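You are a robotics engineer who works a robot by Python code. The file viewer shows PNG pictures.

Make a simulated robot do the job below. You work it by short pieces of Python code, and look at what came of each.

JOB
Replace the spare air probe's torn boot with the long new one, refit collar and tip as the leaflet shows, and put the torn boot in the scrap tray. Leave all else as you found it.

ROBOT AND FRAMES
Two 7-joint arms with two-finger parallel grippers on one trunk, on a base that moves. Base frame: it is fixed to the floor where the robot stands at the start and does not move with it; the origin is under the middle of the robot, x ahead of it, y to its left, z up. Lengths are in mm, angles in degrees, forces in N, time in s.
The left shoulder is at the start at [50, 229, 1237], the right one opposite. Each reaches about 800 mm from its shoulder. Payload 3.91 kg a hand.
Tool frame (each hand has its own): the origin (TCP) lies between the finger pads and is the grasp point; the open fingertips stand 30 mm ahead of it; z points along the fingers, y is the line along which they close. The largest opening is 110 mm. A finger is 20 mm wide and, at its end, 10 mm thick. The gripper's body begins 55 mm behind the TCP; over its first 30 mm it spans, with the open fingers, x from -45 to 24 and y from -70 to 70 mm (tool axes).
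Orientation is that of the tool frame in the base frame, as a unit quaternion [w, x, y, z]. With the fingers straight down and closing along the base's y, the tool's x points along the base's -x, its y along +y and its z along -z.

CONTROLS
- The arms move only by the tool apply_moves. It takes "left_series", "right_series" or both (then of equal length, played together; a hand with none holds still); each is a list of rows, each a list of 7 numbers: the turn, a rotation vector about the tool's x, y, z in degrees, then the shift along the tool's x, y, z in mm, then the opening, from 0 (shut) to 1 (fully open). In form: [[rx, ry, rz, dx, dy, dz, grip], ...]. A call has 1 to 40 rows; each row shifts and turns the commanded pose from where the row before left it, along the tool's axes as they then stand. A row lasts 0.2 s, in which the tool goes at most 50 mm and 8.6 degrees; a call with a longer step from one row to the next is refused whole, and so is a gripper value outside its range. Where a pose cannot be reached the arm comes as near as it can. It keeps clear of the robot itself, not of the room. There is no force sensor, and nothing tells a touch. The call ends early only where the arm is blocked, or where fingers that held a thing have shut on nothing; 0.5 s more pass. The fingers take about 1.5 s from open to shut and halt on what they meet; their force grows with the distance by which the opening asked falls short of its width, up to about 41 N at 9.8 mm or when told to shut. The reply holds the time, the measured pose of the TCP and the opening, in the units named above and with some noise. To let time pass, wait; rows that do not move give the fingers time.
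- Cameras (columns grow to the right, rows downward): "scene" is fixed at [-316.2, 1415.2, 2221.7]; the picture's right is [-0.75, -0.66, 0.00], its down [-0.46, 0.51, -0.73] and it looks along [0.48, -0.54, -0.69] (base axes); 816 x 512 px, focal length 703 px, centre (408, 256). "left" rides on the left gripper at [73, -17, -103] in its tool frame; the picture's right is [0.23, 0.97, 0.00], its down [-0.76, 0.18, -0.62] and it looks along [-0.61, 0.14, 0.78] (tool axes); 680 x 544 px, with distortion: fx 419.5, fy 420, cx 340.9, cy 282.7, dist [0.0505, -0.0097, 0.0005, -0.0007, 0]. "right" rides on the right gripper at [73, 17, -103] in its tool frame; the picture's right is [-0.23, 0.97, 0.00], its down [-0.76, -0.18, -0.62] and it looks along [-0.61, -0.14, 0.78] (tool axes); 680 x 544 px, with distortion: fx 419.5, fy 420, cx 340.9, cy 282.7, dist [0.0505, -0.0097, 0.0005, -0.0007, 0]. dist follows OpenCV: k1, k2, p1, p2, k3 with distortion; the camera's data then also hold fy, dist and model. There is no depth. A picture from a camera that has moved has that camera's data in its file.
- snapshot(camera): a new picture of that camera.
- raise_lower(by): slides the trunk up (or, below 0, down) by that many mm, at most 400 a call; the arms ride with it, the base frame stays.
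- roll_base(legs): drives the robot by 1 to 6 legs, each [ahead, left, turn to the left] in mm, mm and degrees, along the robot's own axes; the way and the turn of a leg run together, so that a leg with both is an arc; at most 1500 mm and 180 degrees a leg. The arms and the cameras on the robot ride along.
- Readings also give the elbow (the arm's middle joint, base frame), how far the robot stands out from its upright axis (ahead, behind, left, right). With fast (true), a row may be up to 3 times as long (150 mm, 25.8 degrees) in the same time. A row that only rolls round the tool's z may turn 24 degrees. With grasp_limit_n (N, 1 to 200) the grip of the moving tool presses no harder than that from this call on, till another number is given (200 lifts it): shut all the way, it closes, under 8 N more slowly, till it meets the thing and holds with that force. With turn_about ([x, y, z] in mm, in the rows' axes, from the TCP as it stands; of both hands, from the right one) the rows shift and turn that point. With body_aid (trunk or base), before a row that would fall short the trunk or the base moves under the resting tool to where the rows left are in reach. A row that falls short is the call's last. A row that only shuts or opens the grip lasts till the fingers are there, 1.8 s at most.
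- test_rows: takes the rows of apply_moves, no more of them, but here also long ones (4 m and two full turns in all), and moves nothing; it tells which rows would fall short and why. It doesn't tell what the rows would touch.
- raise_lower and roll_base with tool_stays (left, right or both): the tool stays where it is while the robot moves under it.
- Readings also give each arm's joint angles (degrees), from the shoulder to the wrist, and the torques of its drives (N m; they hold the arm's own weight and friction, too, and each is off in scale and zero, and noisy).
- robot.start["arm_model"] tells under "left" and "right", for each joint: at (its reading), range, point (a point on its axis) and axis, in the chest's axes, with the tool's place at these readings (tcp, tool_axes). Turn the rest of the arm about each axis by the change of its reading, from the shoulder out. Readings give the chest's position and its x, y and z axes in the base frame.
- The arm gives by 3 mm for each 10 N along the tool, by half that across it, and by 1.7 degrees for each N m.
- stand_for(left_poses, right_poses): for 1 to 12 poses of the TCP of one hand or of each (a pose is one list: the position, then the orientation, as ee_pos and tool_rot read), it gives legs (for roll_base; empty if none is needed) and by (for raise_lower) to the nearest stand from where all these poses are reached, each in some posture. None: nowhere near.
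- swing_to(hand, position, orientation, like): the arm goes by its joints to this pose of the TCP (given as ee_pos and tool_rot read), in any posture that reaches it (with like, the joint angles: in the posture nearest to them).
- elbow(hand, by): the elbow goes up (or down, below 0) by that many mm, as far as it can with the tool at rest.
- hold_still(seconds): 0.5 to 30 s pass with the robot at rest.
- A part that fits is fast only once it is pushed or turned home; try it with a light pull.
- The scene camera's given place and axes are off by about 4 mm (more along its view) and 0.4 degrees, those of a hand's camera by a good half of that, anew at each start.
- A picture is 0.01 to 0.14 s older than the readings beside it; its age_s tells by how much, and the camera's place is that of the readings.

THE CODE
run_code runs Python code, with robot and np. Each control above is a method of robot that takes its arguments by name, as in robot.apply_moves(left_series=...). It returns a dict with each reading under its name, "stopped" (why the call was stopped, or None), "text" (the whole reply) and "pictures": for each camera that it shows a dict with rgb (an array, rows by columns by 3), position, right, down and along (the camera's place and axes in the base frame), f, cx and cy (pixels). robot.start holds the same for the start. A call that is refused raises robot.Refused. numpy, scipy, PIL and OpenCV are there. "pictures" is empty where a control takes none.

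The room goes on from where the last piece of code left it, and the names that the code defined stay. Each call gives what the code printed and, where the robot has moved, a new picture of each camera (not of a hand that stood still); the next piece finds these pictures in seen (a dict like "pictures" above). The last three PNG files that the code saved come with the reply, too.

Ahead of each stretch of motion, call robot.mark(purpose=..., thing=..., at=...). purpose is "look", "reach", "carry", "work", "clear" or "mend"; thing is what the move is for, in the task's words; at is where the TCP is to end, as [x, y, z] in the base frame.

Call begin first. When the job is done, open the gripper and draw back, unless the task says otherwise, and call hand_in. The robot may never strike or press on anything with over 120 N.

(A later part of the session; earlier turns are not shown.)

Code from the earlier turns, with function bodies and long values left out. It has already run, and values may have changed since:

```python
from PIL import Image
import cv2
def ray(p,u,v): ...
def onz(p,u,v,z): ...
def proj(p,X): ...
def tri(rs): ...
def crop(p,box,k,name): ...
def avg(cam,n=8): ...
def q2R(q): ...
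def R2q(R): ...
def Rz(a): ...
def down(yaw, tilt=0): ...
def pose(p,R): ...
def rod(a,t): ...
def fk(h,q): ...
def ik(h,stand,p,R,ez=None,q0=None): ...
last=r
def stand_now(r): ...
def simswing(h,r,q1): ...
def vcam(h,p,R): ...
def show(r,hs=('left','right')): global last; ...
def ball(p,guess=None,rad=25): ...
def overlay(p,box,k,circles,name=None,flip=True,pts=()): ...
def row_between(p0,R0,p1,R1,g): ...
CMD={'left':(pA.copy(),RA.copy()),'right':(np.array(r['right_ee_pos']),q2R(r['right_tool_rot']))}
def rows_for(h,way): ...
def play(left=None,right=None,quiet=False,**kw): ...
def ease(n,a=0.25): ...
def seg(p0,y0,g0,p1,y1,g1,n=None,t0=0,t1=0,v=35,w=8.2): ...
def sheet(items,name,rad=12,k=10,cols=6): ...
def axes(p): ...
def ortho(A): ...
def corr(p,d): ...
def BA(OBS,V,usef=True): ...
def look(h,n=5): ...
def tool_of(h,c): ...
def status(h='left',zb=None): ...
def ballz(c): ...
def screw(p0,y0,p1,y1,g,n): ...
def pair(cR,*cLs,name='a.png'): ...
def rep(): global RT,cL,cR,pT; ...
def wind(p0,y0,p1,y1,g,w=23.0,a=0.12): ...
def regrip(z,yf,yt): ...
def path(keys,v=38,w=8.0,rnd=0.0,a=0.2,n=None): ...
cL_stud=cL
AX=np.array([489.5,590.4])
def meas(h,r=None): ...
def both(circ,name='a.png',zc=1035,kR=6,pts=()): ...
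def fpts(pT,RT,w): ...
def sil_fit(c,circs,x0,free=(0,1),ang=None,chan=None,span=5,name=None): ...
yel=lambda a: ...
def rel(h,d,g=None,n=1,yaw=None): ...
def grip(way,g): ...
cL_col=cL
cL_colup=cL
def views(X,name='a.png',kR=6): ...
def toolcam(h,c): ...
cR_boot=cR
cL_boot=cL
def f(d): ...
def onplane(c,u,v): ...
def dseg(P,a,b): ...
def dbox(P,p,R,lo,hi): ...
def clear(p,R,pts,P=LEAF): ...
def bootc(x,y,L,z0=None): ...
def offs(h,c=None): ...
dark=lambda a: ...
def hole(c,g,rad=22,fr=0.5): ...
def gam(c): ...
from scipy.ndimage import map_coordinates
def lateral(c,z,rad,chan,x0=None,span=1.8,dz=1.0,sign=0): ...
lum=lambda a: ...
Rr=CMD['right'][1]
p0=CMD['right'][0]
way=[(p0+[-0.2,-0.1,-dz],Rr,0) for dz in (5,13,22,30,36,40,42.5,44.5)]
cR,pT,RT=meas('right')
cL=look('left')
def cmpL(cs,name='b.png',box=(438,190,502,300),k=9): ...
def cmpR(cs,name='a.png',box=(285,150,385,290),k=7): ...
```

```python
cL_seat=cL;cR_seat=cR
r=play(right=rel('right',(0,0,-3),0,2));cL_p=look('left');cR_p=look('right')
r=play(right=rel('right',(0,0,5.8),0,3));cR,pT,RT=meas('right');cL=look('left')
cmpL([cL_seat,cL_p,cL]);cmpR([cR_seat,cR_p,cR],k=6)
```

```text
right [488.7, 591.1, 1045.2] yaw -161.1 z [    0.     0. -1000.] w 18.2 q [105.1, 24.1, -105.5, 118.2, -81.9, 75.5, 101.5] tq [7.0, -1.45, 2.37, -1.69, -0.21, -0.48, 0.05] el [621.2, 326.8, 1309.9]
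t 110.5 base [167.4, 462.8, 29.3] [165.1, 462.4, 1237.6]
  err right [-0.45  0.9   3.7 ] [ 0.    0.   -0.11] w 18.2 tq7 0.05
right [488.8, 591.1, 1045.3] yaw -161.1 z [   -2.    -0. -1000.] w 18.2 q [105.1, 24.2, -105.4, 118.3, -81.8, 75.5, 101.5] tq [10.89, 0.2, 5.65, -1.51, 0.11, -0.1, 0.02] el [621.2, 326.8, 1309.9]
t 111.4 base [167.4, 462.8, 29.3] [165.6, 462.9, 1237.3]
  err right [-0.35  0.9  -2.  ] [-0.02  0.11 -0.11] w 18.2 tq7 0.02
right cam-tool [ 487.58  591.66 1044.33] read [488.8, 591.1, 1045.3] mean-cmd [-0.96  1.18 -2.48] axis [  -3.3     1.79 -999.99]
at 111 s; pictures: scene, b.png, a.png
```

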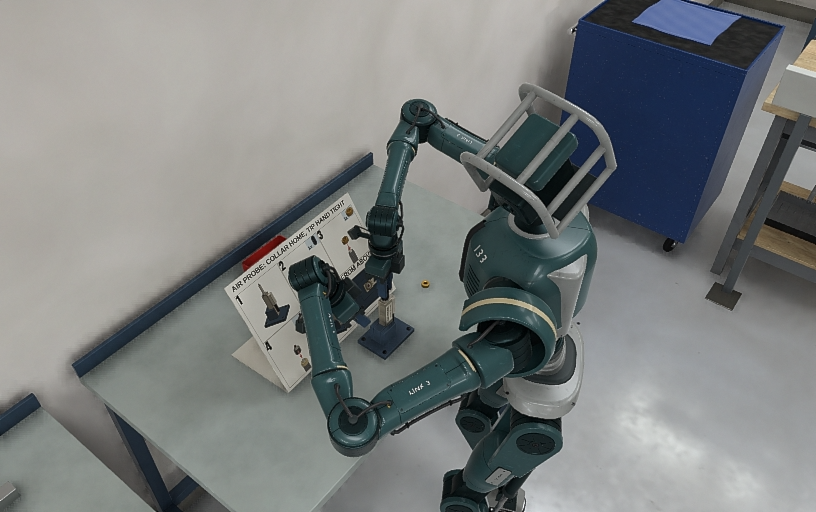

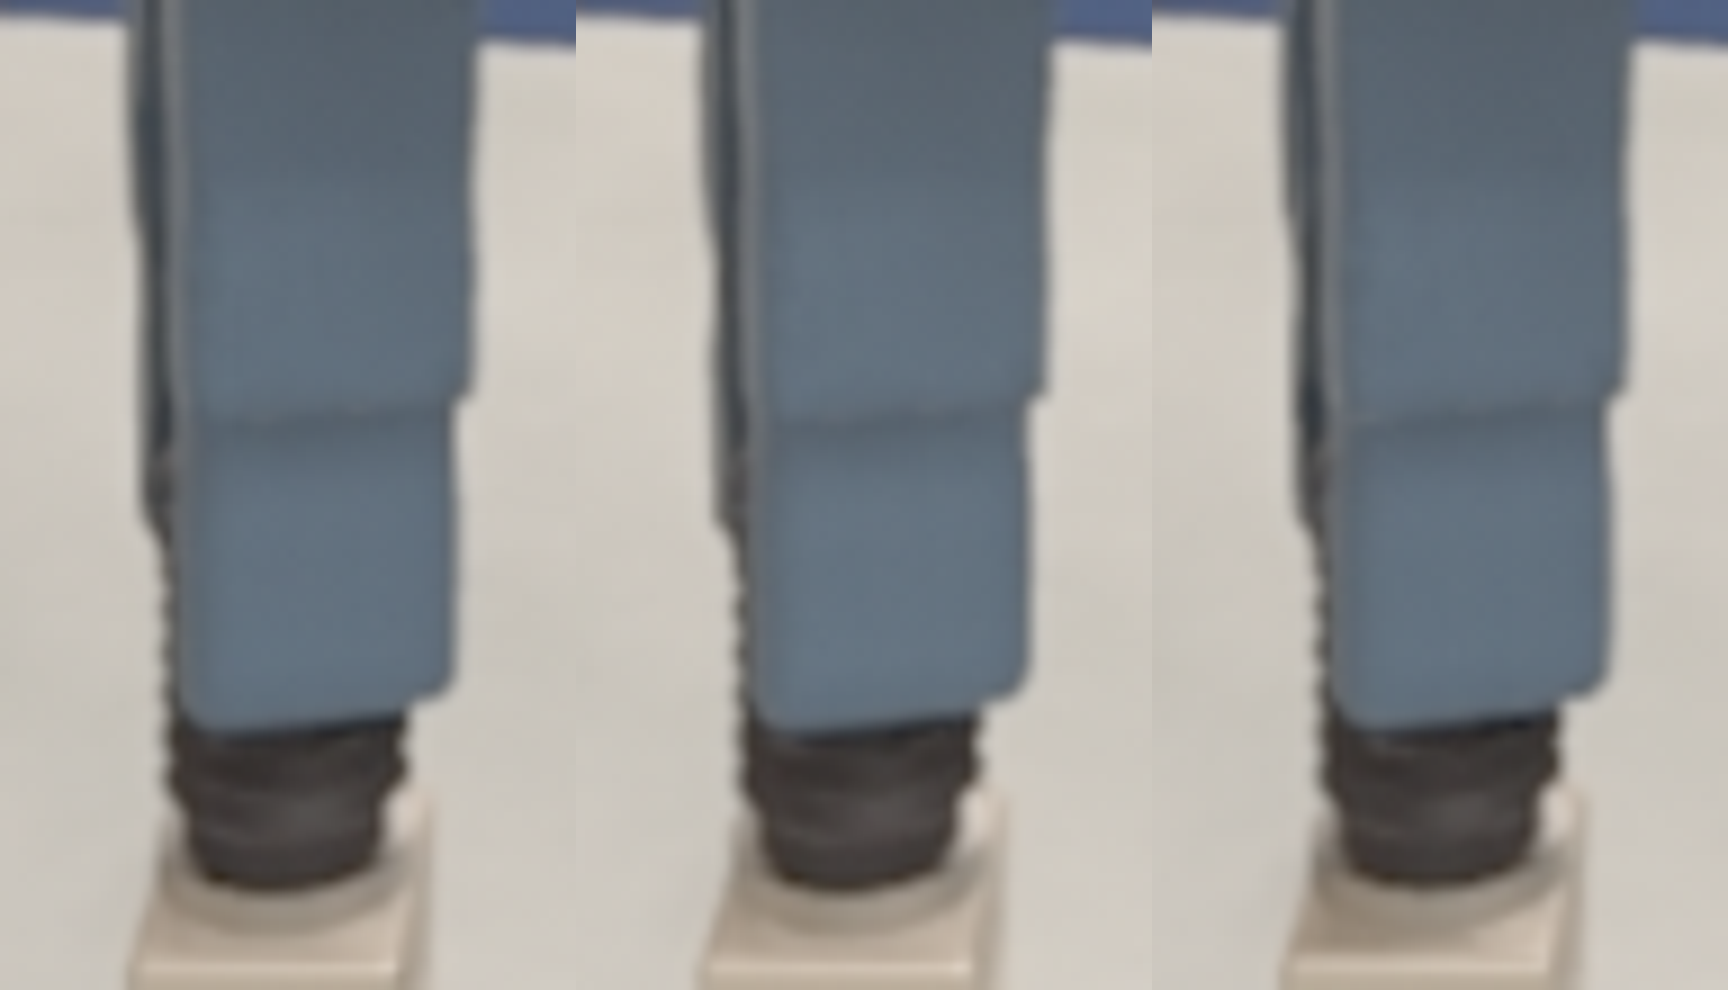

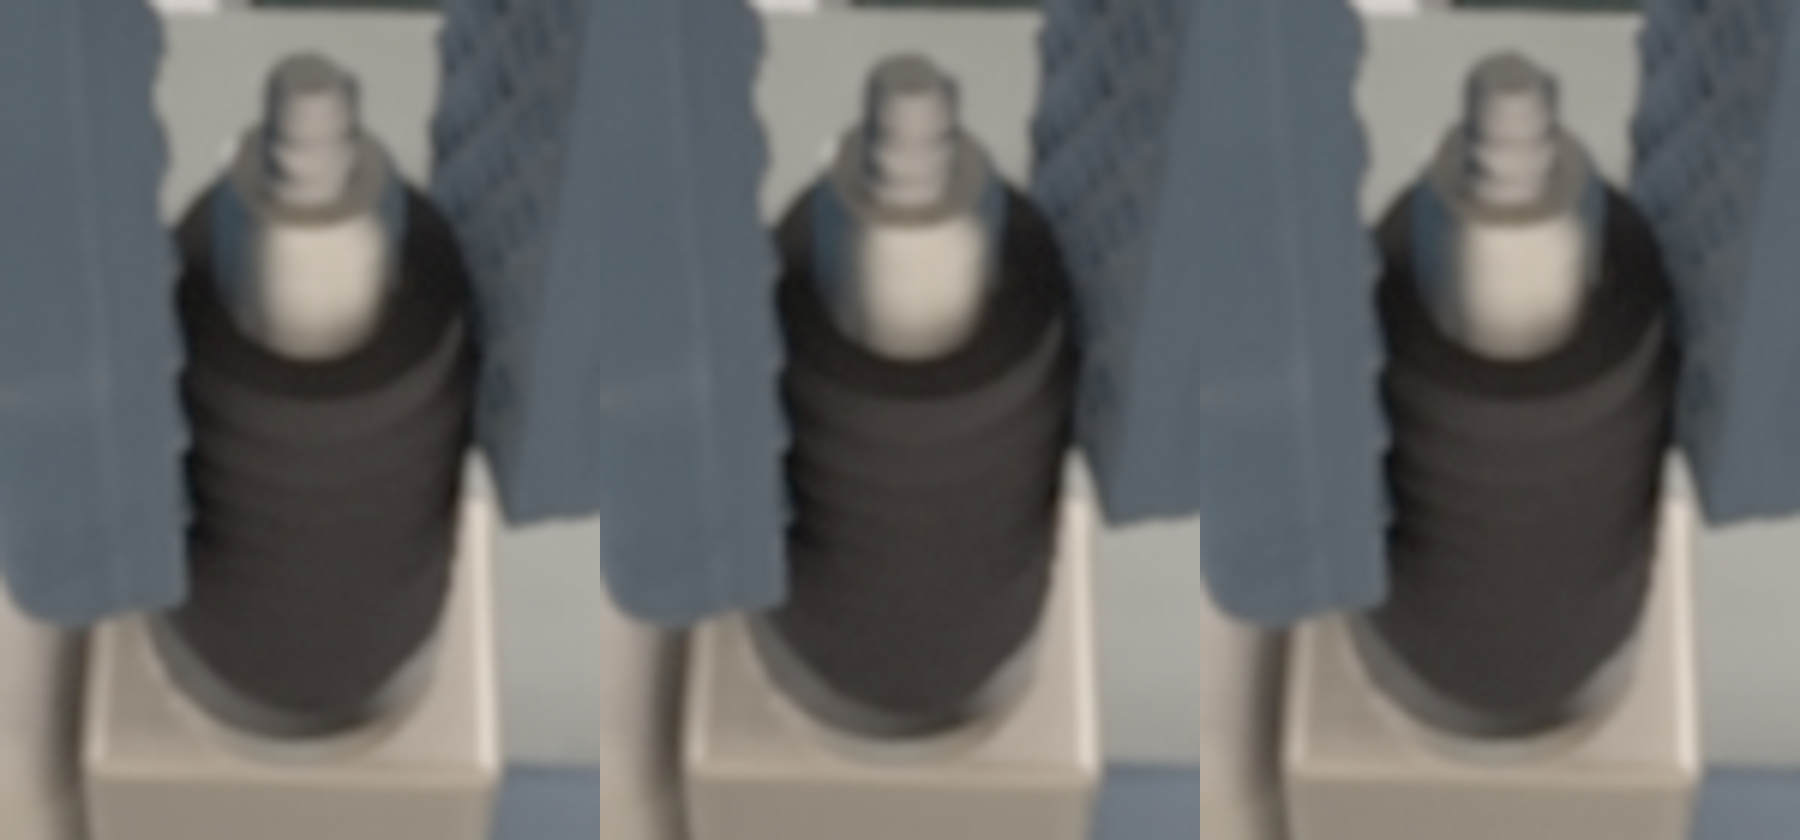

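```python
r=play(right=rel('right',(0,0,1.3),0,1));cR,pT,RT=meas('right');cL=look('left')
cmpL([cL_seat,cL])
```

```text
right [489.4, 589.6, 1047.6] yaw -161.1 z [   -2.    -0. -1000.] w 18.2 q [105.2, 24.3, -105.2, 118.3, -81.6, 75.6, 101.5] tq [11.33, 0.2, 5.61, -1.59, 0.07, -0.08, 0.03] el [622.5, 329.7, 1309.8]
t 112.1 base [167.4, 462.8, 29.3] [165.2, 462.6, 1236.9]
  err right [ 0.25 -0.6  -1.  ] [-0.02  0.11 -0.11] w 18.2 tq7 0.03
right cam-tool [ 488.46  589.88 1045.99] read [489.4, 589.6, 1047.6] mean-cmd [-0.22 -0.46 -1.81] axis [   -2.64     1.25 -1000.  ]
at 112 s; pictures: scene, b.png
```

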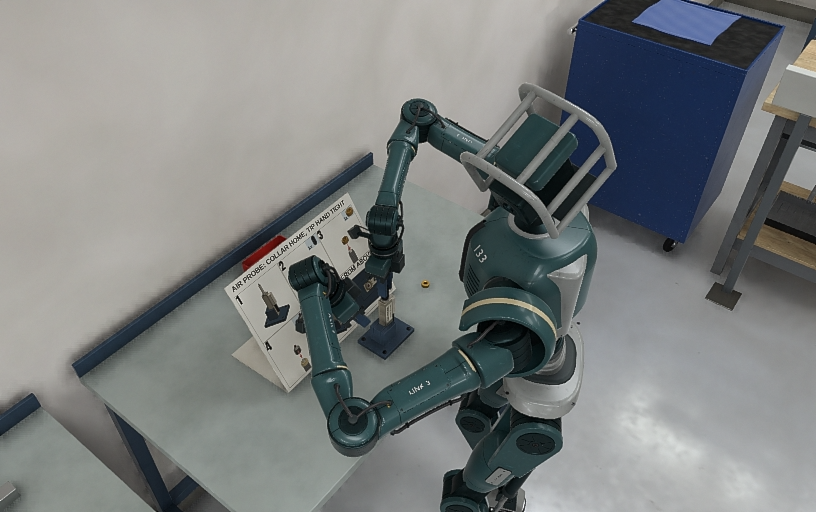

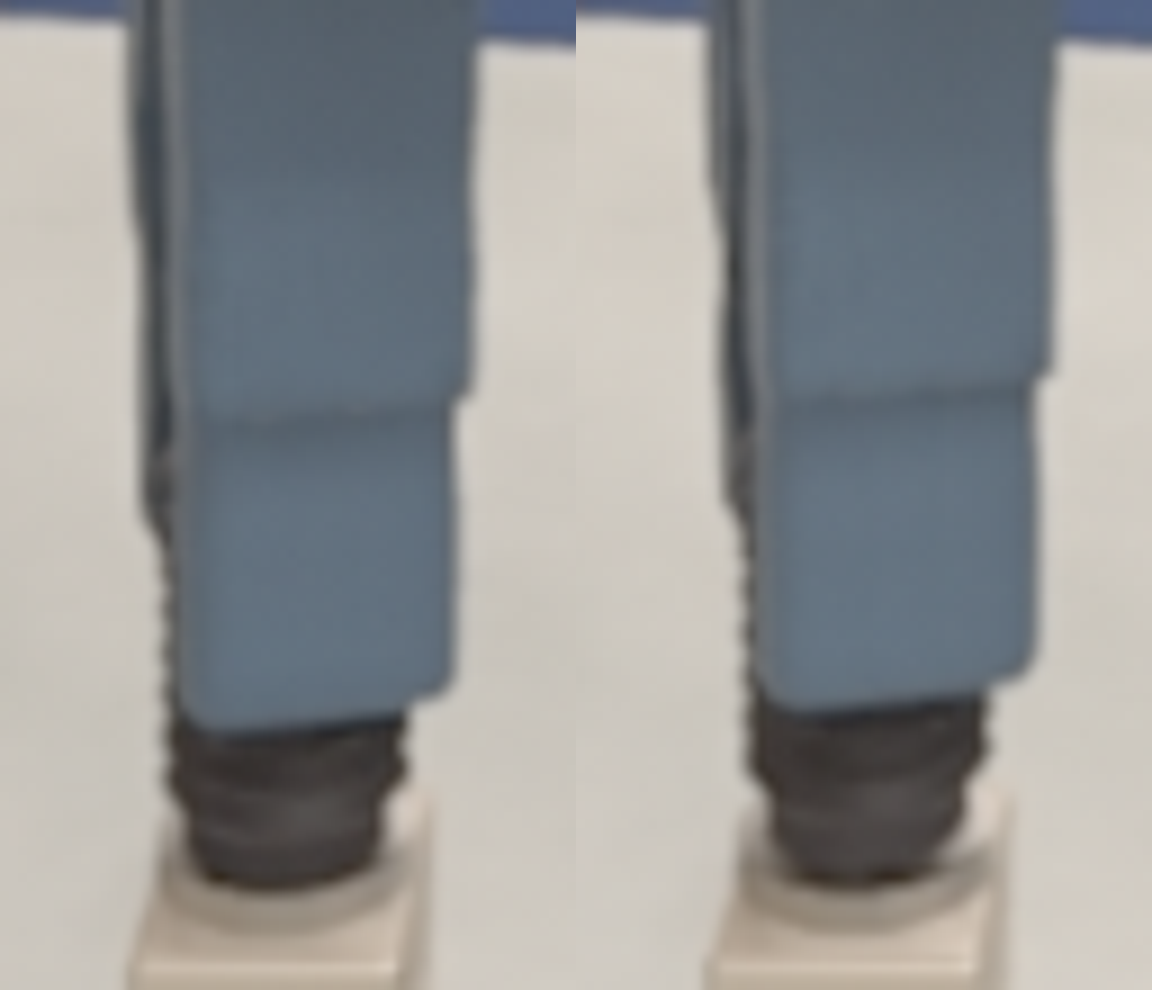

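```python
def fixL(c): q=dict(cL_stud);q['rgb']=c['rgb'];return q
for nm,c in (('collar on',cL_stud),('collar gripped',cL_col),('collar off',cL_colup),('old gripped',cL_boot),('new seat',cL_seat),('new pressed',cL_p),('new pulled',cL)):
    c=fixL(c);print(nm,lateral(c,997.5,8,lum,sign=-1,dz=0.5)[:2],lateral(c,1003,9.5,lum,sign=-1,dz=2)[:2],'body',lateral(c,960,12.5,lum,dz=8,span=2.5)[:2])
Image.fromarray(np.hstack([overlay(gam(c),(452,194,488,232),10,[]) for c in (cL_colup,cL_boot,cL_seat,cL_p,cL)])).save('a.png')
```

```text
collar on (np.float64(-0.5), np.float64(18.6)) (np.float64(-0.5), np.float64(19.7)) body (np.float64(0.33), np.float64(24.65))
collar gripped (np.float64(-0.57), np.float64(18.45)) (np.float64(-0.5), np.float64(19.7)) body (np.float64(-0.1), np.float64(24.7))
collar off (np.float64(-0.57), np.float64(18.35)) (np.float64(-0.57), np.float64(19.65)) body (np.float64(-0.17), np.float64(24.55))
old gripped (np.float64(-0.4), np.float64(18.0)) (np.float64(-0.52), np.float64(19.65)) body (np.float64(-0.15), np.float64(24.6))
new seat (np.float64(-0.42), np.float64(18.75)) (np.float64(-0.42), np.float64(19.35)) body (np.float64(0.43), np.float64(24.65))
new pressed (np.float64(-0.1), np.float64(18.7)) (np.float64(-0.15), np.float64(19.2)) body (np.float64(1.3), np.float64(23.0))
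new pulled (np.float64(-0.67), np.float64(16.35)) (np.float64(-0.7), np.float64(19.3)) body (np.float64(-0.15), np.float64(24.6))
at 112 s; pictures: a.png
```

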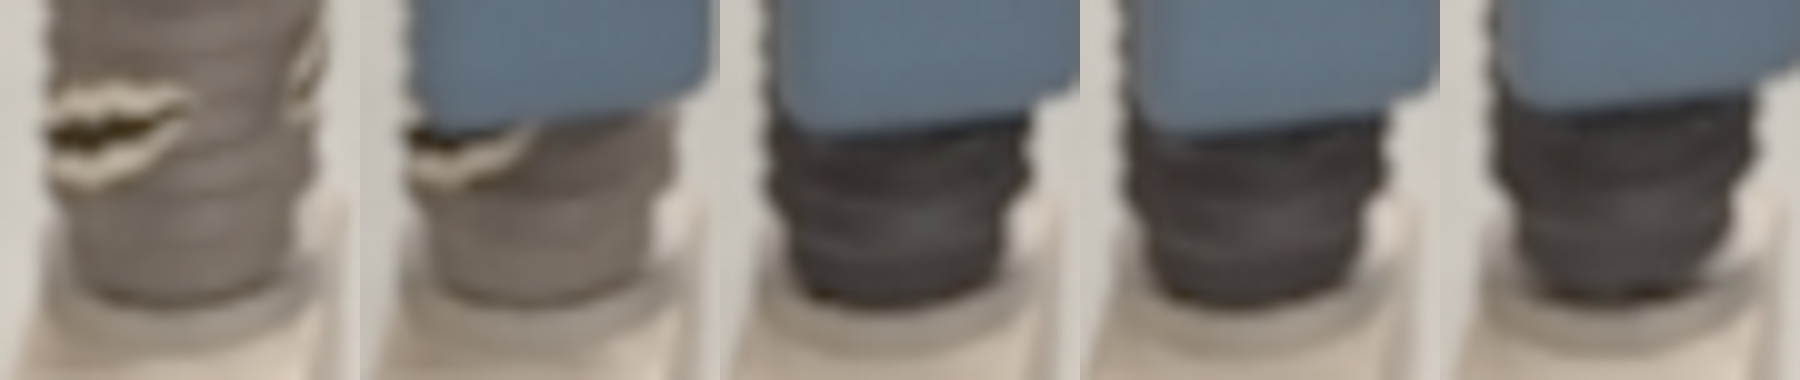

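```python
robot.mark(purpose="work",thing="long new boot",at=[*AX,1104])
r=play(right=rel('right',(0,0,55),0,6));cR,pT,RT=meas('right');cL=look('left')
print('L boot',lateral(cL,pT[2]-50,8,dark,sign=1),'shaft',lateral(cL,1025,4.8,lum,dz=5,span=0.9));print(hole(cR,(332,244)))
both([],kR=6,zc=1035)
```

```text
right [489.7, 590.8, 1102.9] yaw -161.1 z [   -2.    -0. -1000.] w 18.2 q [110.9, 25.2, -100.6, 117.2, -73.6, 80.2, 99.1] tq [11.02, -0.27, 5.59, -2.37, 0.03, -0.02, 0.09] el [613.3, 319.4, 1335.8]
t 113.6 base [167.4, 462.8, 29.3] [165.2, 462.6, 1237.4]
  err right [ 0.55  0.6  -0.7 ] [-0.02  0.11 -0.11] w 18.2 tq7 0.09
right cam-tool [ 489.25  590.07 1101.99] read [489.7, 590.8, 1102.9] mean-cmd [ 0.32  0.23 -1.16] axis [  -2.7     1.77 -999.99]
L boot (np.float64(0.03), np.float64(15.75), array([0.98, 0.2 ])) shaft (np.float64(-0.77), np.float64(9.85), array([0.98, 0.2 ]))
(array([332.05, 243.42]), np.float64(14.19752567970509))
at 114 s; pictures: scene, right, a.png
```

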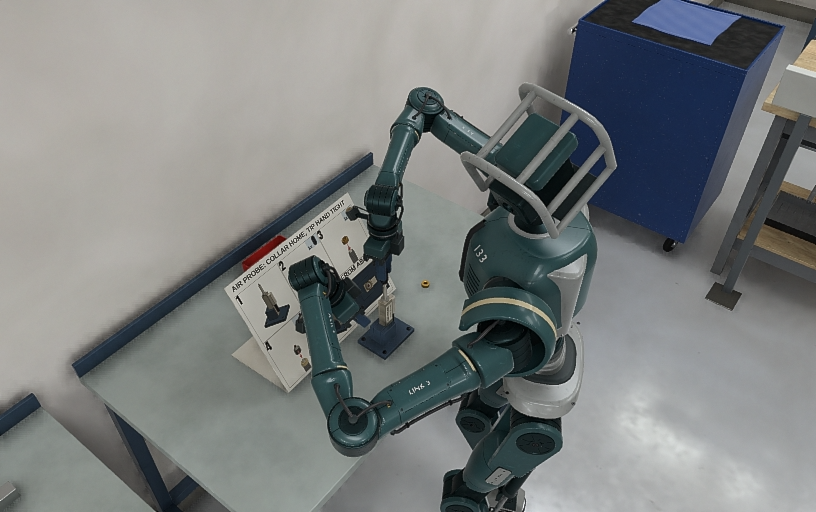

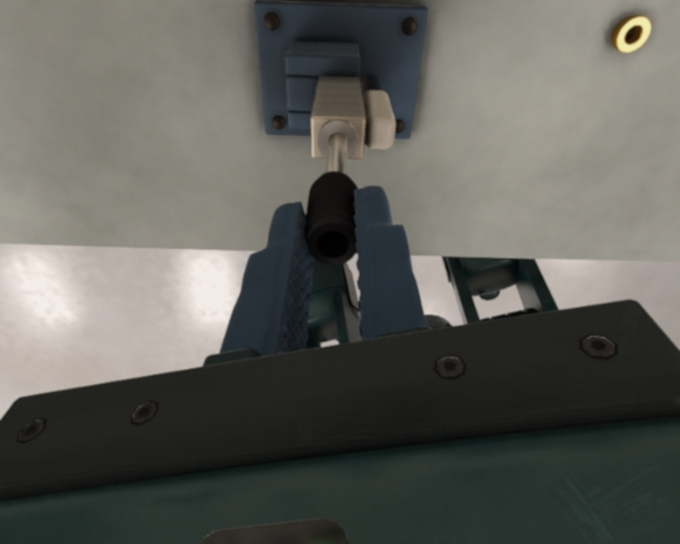

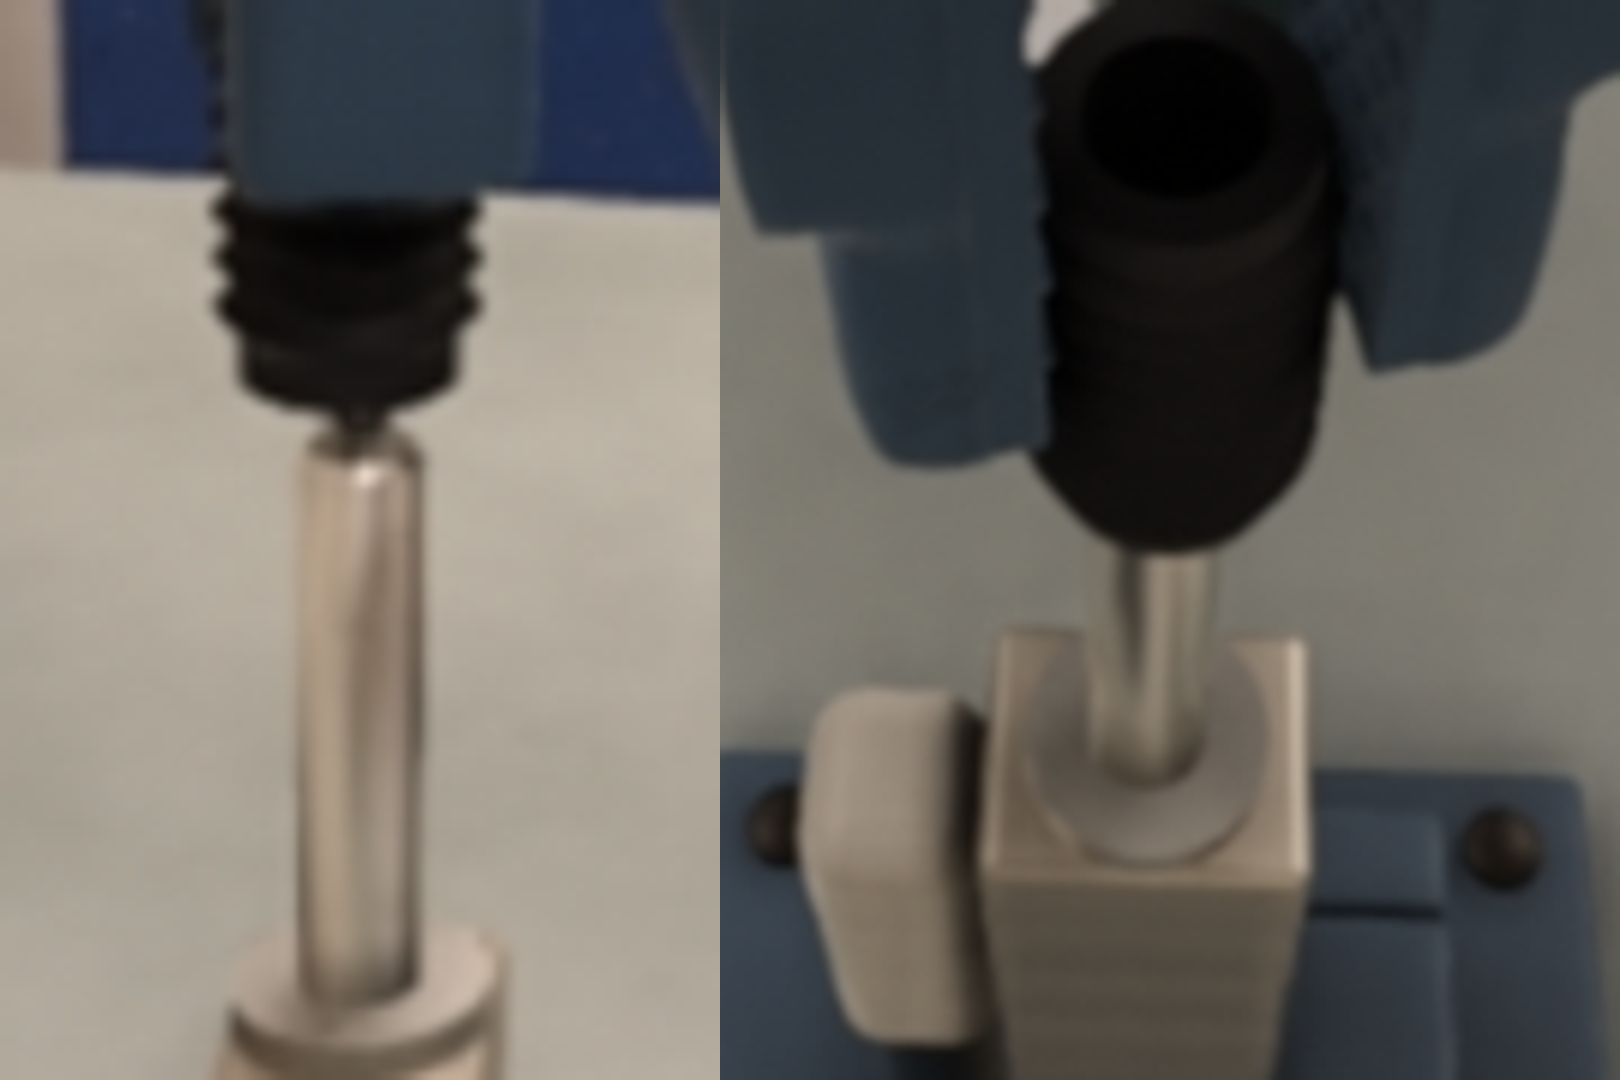

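```python
p0=CMD['right'][0].copy();print(p0)
def P(z):
    u=np.clip((z-1047)/45,0,1);return np.array([p0[0]-0.6*u+0.1*(1-u),p0[1]-0.4*u,z])
way=[(P(z),Rr,0) for z in (1101,1097.5,1094,1088,1078,1067,1057,1050,1046,1042,1038.5,1037,1037)]
robot.mark(purpose="work",thing="long new boot",at=[*AX,1045])
r=play(right=way);cR,pT,RT=meas('right');cL=look('left');cL_p2=cL;cR_p2=cR
def shift(a,b,box):
    A=np.float32(a['rgb'].mean(2)[box[1]:box[3],box[0]:box[2]]);B=np.float32(b['rgb'].mean(2)[box[1]:box[3],box[0]:box[2]])
    W=np.eye(2,3,dtype=np.float32);cv2.findTransformECC(A,B,W,cv2.MOTION_TRANSLATION,(3,100,1e-6),None,3);return W[:,2]
def sh(): print('  hand in left view',shift(cL_seat,cL,(447,214,492,262)),'body',shift(cL_seat,cL,(450,150,492,198)),'stud in right view',shift(cR_seat,cR,(316,228,350,286)),'tq',last['right_joint torques'][0]+last['right_joint torques'][2])
sh();cmpL([cL_seat,cL]);cmpR([cR_seat,cR])
```

```text
[ 489.15  590.2  1103.6 ]
right [489.7, 591.3, 1044.4] yaw -161.1 z [    2.    -2. -1000.] w 18.2 q [105.1, 24.0, -105.7, 118.1, -82.0, 75.4, 101.5] tq [3.79, -2.25, -0.35, -1.28, -0.39, -0.88, 0.08] el [620.0, 328.7, 1308.0]
t 116.3 base [167.4, 462.8, 29.3] [164.3, 462.3, 1238.3]
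  err right [0.45 1.1  7.4 ] [-0.09 -0.13 -0.11] w 18.2 tq7 0.08
right cam-tool [ 488.35  591.24 1045.97] read [489.7, 591.3, 1044.4] mean-cmd [-0.23  1.07  8.18] axis [    0.24     2.14 -1000.  ]
  hand in left view [ 1.15 -0.12] body [ 1.03 -0.64] stud in right view [0.02 0.22] tq 3.44
at 116 s; pictures: scene, right, b.png, a.png
```

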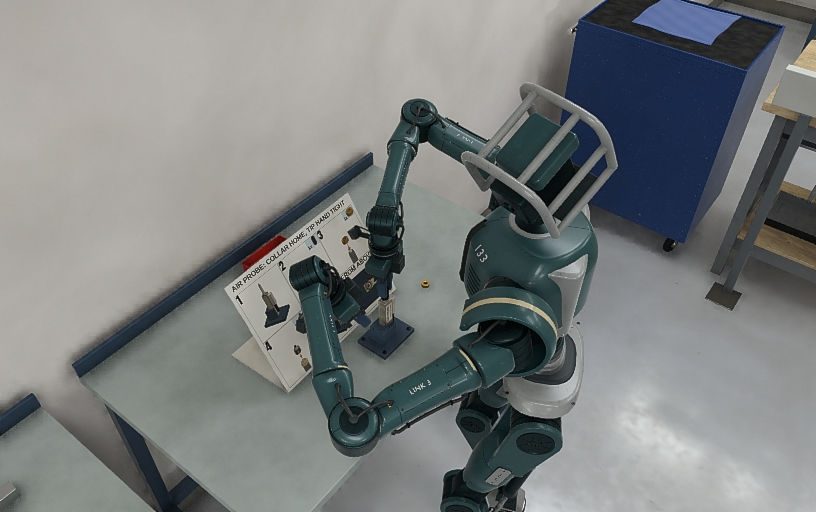

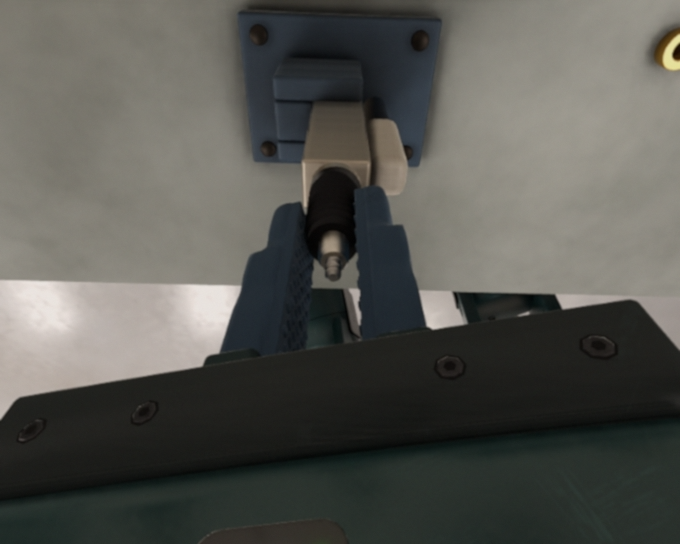

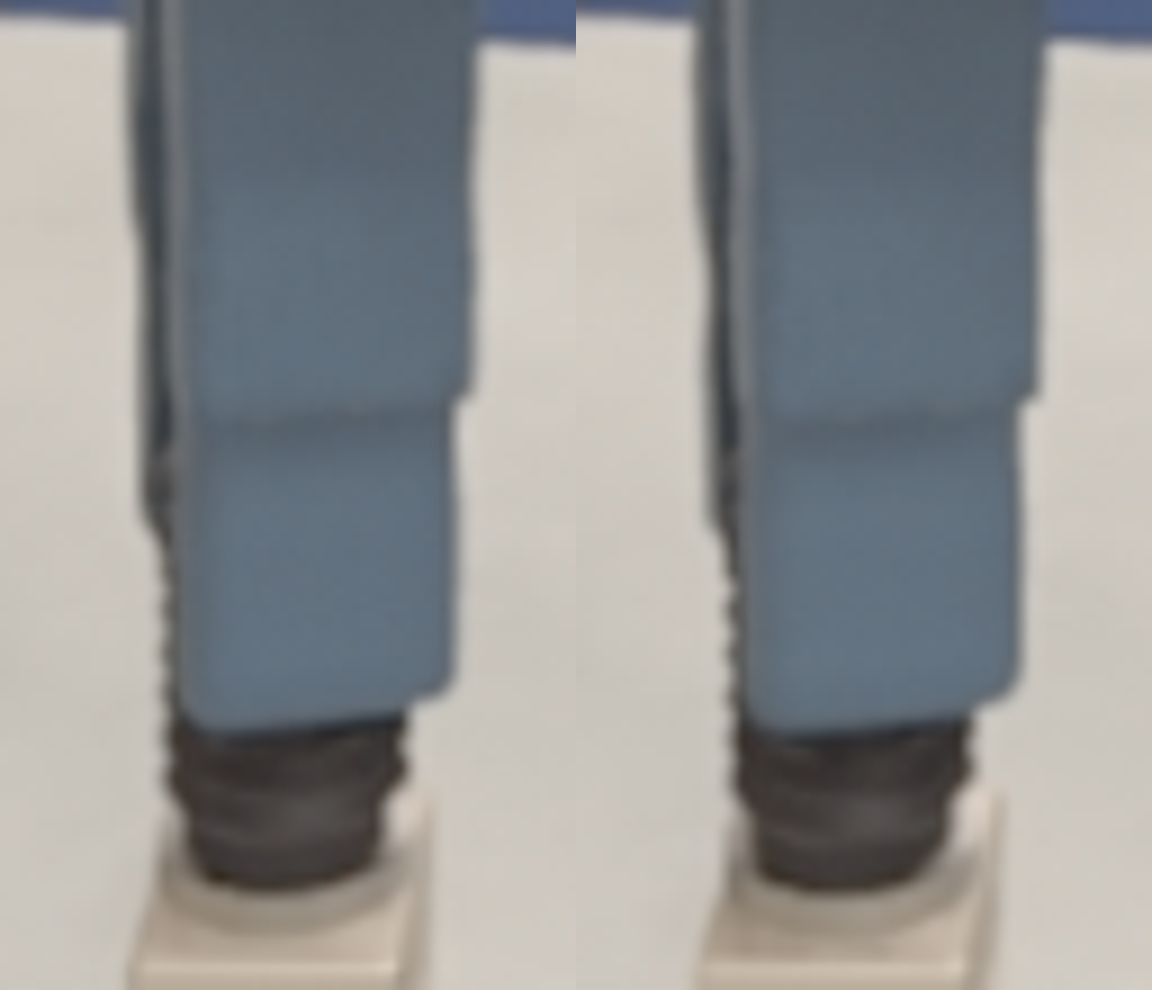

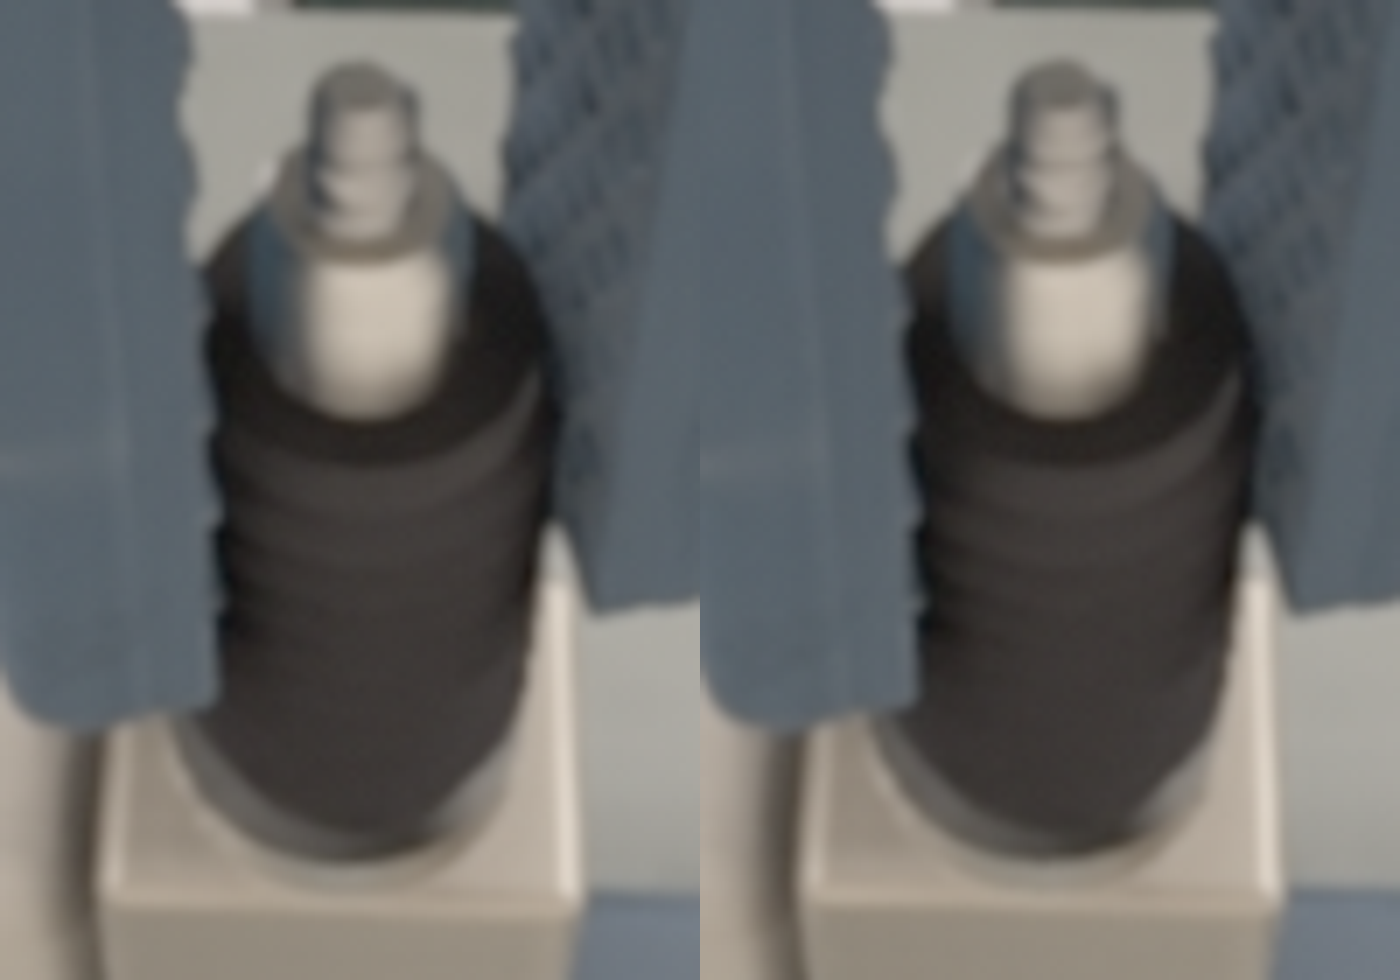

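```python
for z in (1046.5,1047.1,1047.6,1048.1):
    r=play(right=rel('right',(0,0,z-CMD['right'][0][2]),0,3 if z<1047 else 1),quiet=True);cR=look('right');cL=look('left');print(z);sh()
    dv=shift(cR_seat,cR,(316,228,350,286))[1];tq=r['right_joint torques'][0]+r['right_joint torques'][2]
    if dv<-0.6 or tq>17.7: break
```

```text
t 117.1 base [167.4, 462.8, 29.3] [164.7, 461.6, 1237.1]
  err right [ 0.65  1.2  -2.1 ] [-0.13  0.09 -0.11] w 18.2 tq7 0.06
1046.5
  hand in left view [0.11 0.4 ] body [-0.18 -0.24] stud in right view [0.26 0.56] tq 15.27
t 117.4 base [167.4, 462.8, 29.3] [164.7, 461.6, 1237.3]
  err right [ 0.65  1.1  -2.6 ] [-0.02  0.11 -0.11] w 18.2 tq7 -0.01
1047.1
  hand in left view [0.   0.01] body [-0.43  0.28] stud in right view [0.13 0.55] tq 16.34
t 118.1 base [167.4, 462.8, 29.3] [164.7, 461.7, 1237.4]
  err right [ 0.35 -0.4  -1.5 ] [ 0.08  0.25 -0.11] w 18.2 tq7 0.08
1047.6
  hand in left view [0.22 1.95] body [-0.69  0.91] stud in right view [-2.35  0.18] tq 16.53
t 118.4 base [167.4, 462.8, 29.3] [164.8, 461.6, 1237.5]
  err right [ 0.35 -0.4  -2.  ] [ 0.09  0.13 -0.11] w 18.2 tq7 0.04
1048.1
  hand in left view [0.25 2.03] body [-0.51  0.77] stud in right view [-2.36  0.15] tq 16.53
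at 118 s; pictures: scene
```

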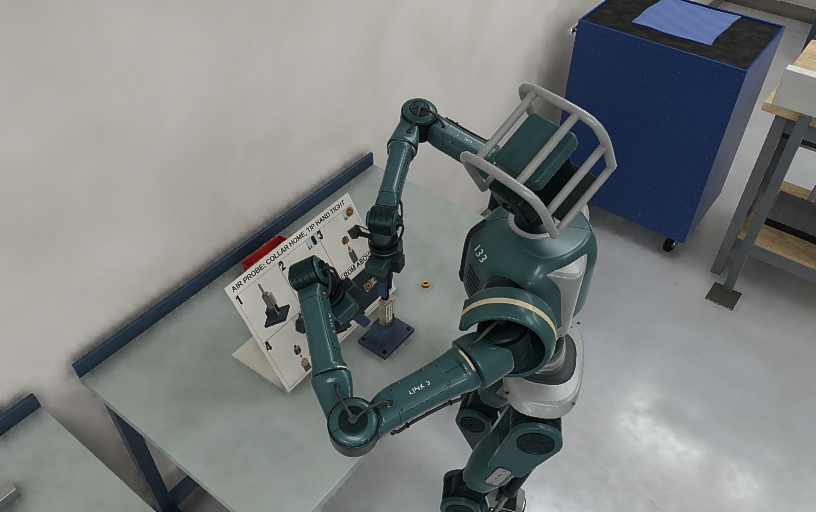

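```python
cmpR([cR_p2,cR]);cmpL([cL_seat,cL]);print(last['right_joint torques'])
```

```text
[11.12, -0.62, 5.41, -1.83, -0.04, -0.01, 0.04]
at 118 s; pictures: a.png, b.png
```

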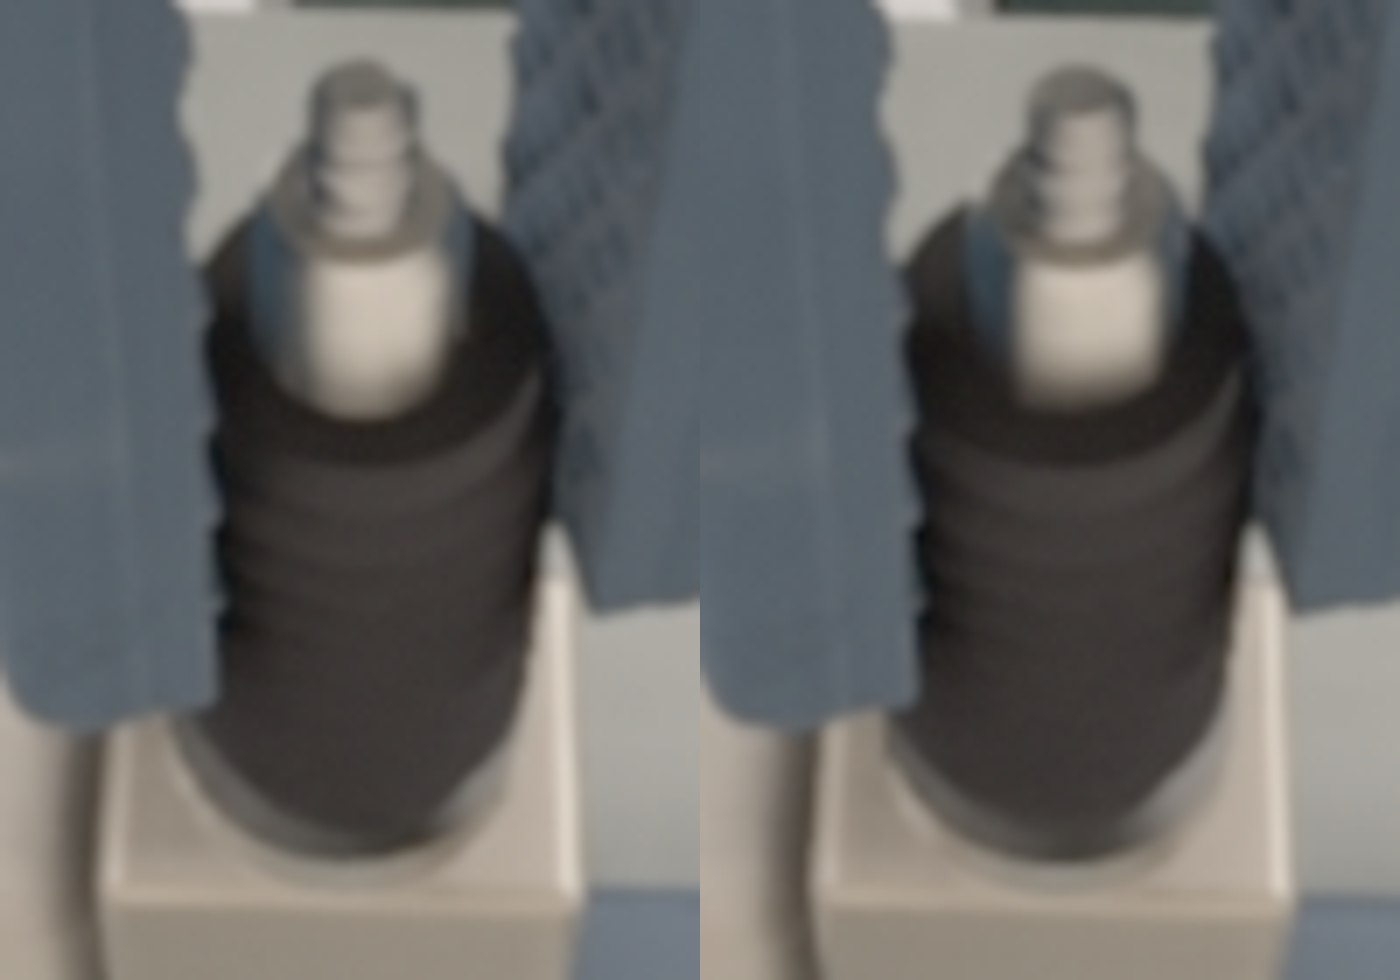

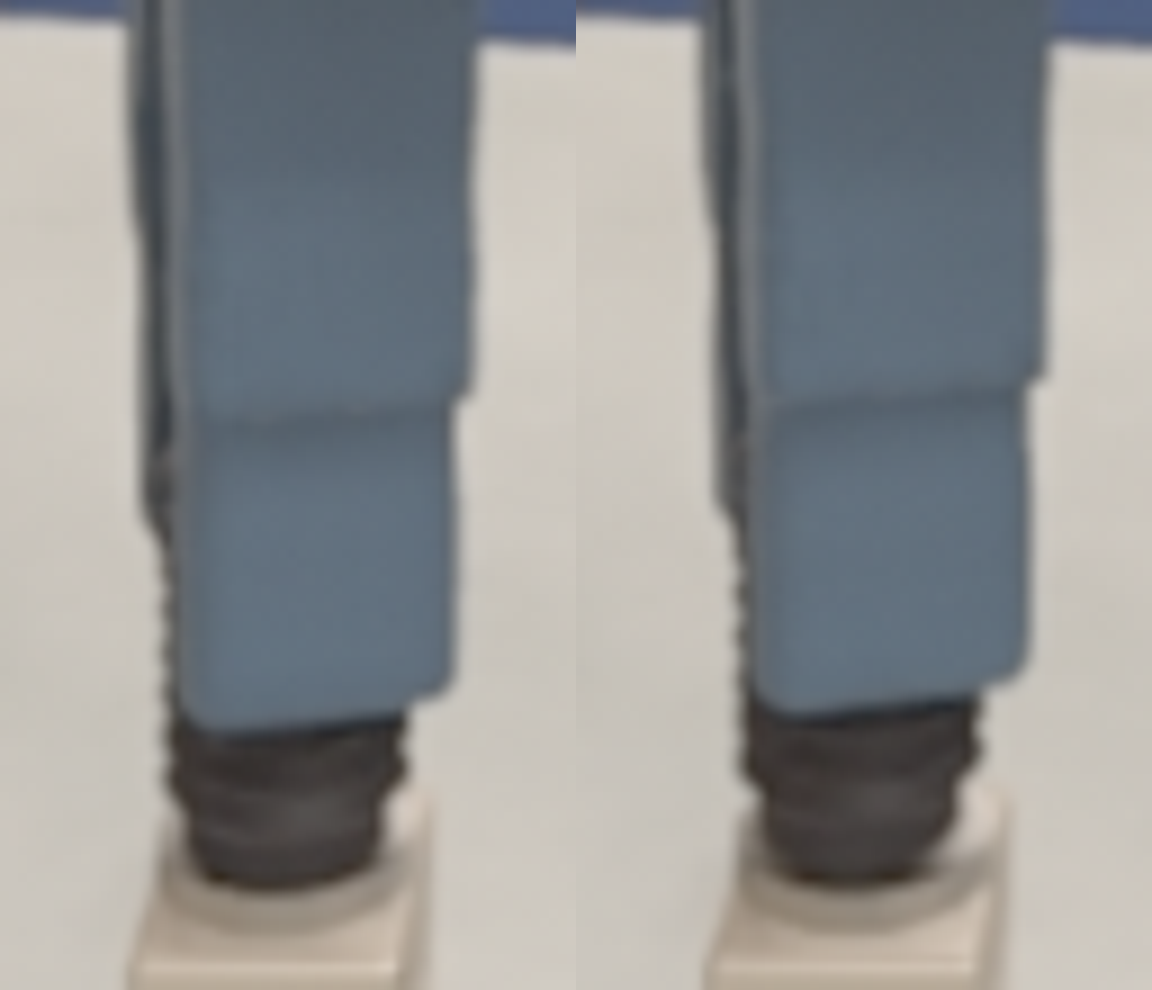

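```python
robot.mark(purpose="work",thing="long new boot",at=[*AX,1045])
r=play(right=rel('right',(0,0,1041-CMD['right'][0][2]),0,3));cR,pT,RT=meas('right');cL=look('left');sh()
cmpR([cR_p2,cR])
```

```text
right [490.5, 590.1, 1045.7] yaw -161.1 z [   -0.     2. -1000.] w 18.2 q [105.0, 24.3, -105.6, 118.3, -82.0, 75.4, 101.4] tq [6.49, -1.46, 2.06, -1.71, -0.27, -0.44, 0.03] el [619.8, 330.3, 1305.9]
t 119.2 base [167.4, 462.8, 29.3] [163.6, 462.6, 1236.1]
  err right [ 1.25 -0.1   4.7 ] [ 0.11  0.02 -0.11] w 18.2 tq7 0.03
right cam-tool [ 488.69  590.27 1044.92] read [490.5, 590.1, 1045.7] mean-cmd [ 0.34 -0.02  4.31] axis [   -1.51    -0.38 -1000.  ]
  hand in left view [0.91 0.3 ] body [ 0.17 -0.18] stud in right view [-2.26  0.98] tq 8.55
at 119 s; pictures: scene, a.png
```

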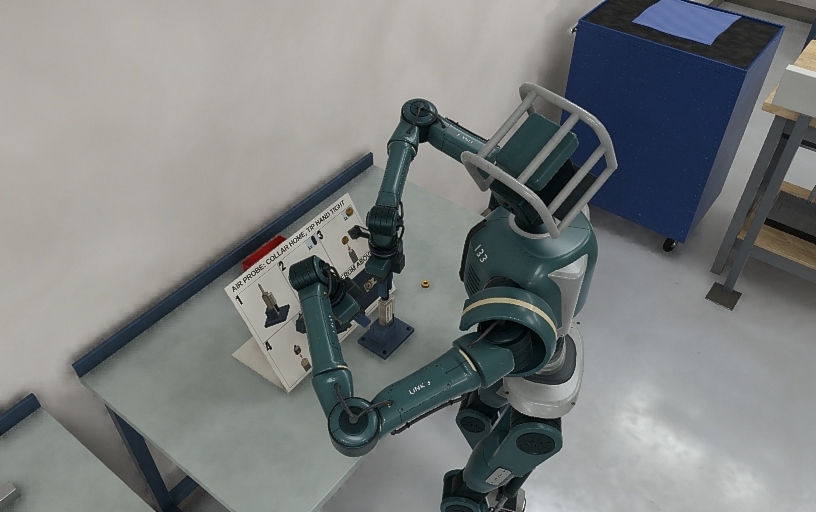

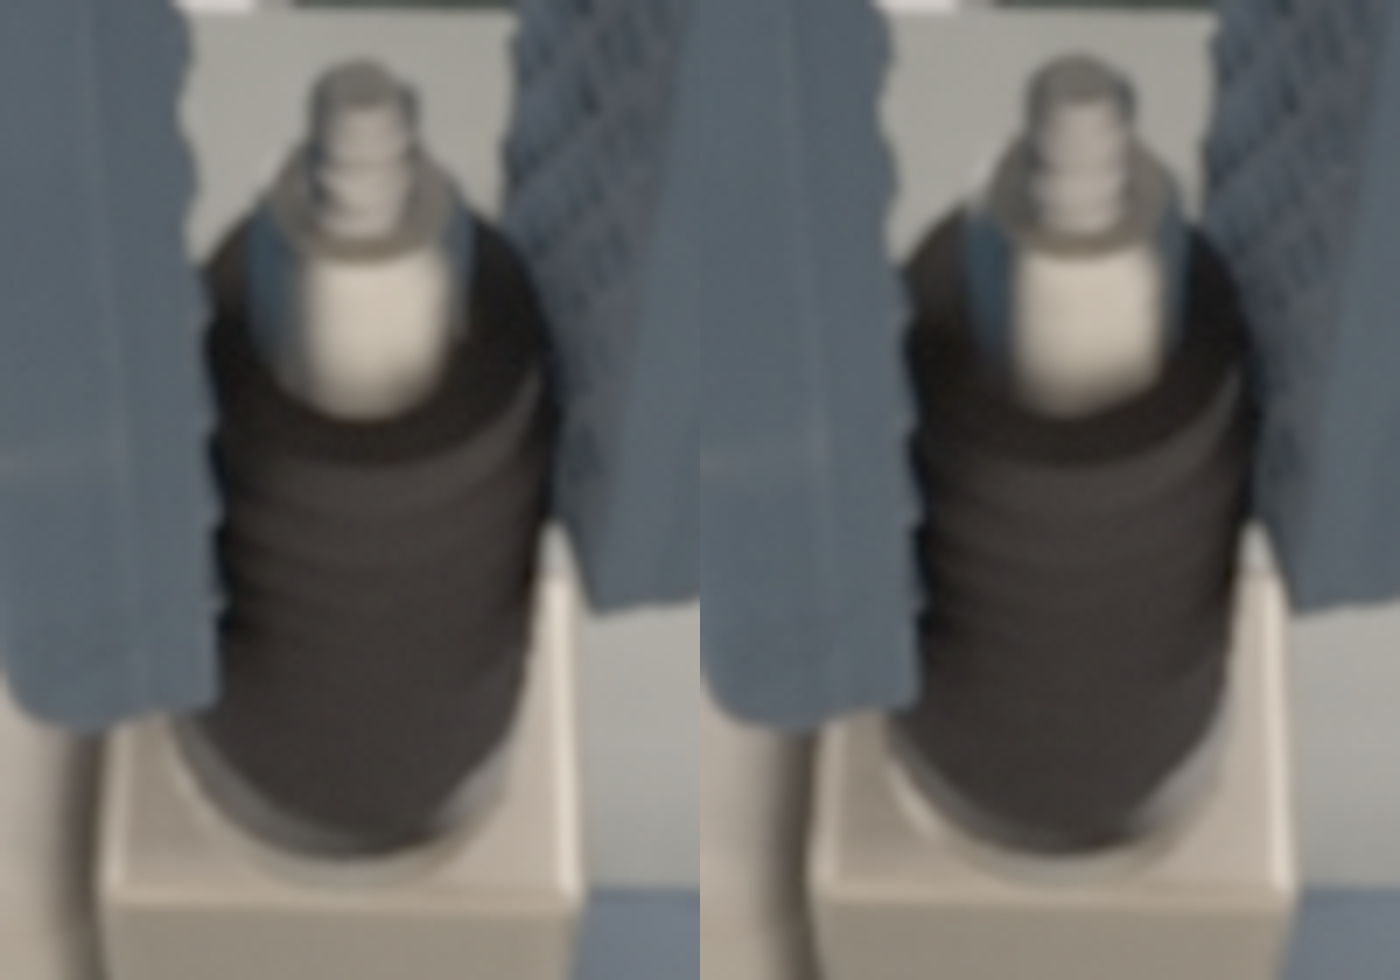

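```python
robot.mark(purpose="work",thing="long new boot",at=[*AX,1045])
r=play(right=[(P(z),Rr,0) for z in (1047,1058,1072,1086,1098,1103.6)],quiet=True);cL=look('left');cR,pT,RT=meas('right')
lb,ls=lateral(cL,pT[2]-50,8,dark,sign=1),lateral(cL,1025,4.8,lum,dz=5,span=0.9);print(lb,ls)
assert abs(lb[0]-ls[0])<1.2
r=play(right=[(P(z),Rr,0) for z in (1101,1097.5,1094,1088,1078,1067,1057,1050,1046,1042,1040,1040)]);cR,pT,RT=meas('right');cL=look('left');sh()
cmpR([cR_p2,cR])
```

```text
t 120.8 base [167.4, 462.8, 29.3] [165.6, 463.2, 1237.1]
  err right [ 0.95 -0.1  -1.3 ] [ 0.09  0.13 -0.24] w 18.2 tq7 0.1
right cam-tool [ 487.44  589.92 1101.93] read [489.5, 589.7, 1102.3] mean-cmd [-0.08  0.01 -1.49] axis [  -4.64    2.81 -999.99]
(np.float64(-1.67), np.float64(15.75), array([0.98, 0.2 ])) (np.float64(-0.6), np.float64(9.0), array([0.98, 0.2 ]))
right [489.1, 591.1, 1045.8] yaw -161.1 z [   -0.     2. -1000.] w 18.2 q [105.3, 24.1, -105.8, 118.2, -81.8, 75.2, 101.4] tq [5.6, -1.79, 1.34, -1.47, -0.3, -0.64, 0.08] el [618.8, 331.7, 1308.2]
t 123.2 base [167.4, 462.8, 29.3] [164.0, 461.8, 1237.2]
  err right [-0.15  0.9   5.8 ] [ 0.11  0.02 -0.11] w 18.2 tq7 0.08
right cam-tool [ 489.33  590.36 1044.65] read [489.1, 591.1, 1045.8] mean-cmd [-0.03  0.53  5.23] axis [   -0.93     2.28 -1000.  ]
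  hand in left view [1.   0.17] body [ 0.33 -0.02] stud in right view [-0.84  1.08] tq 6.9399999999999995
at 123 s; pictures: scene, a.png
```

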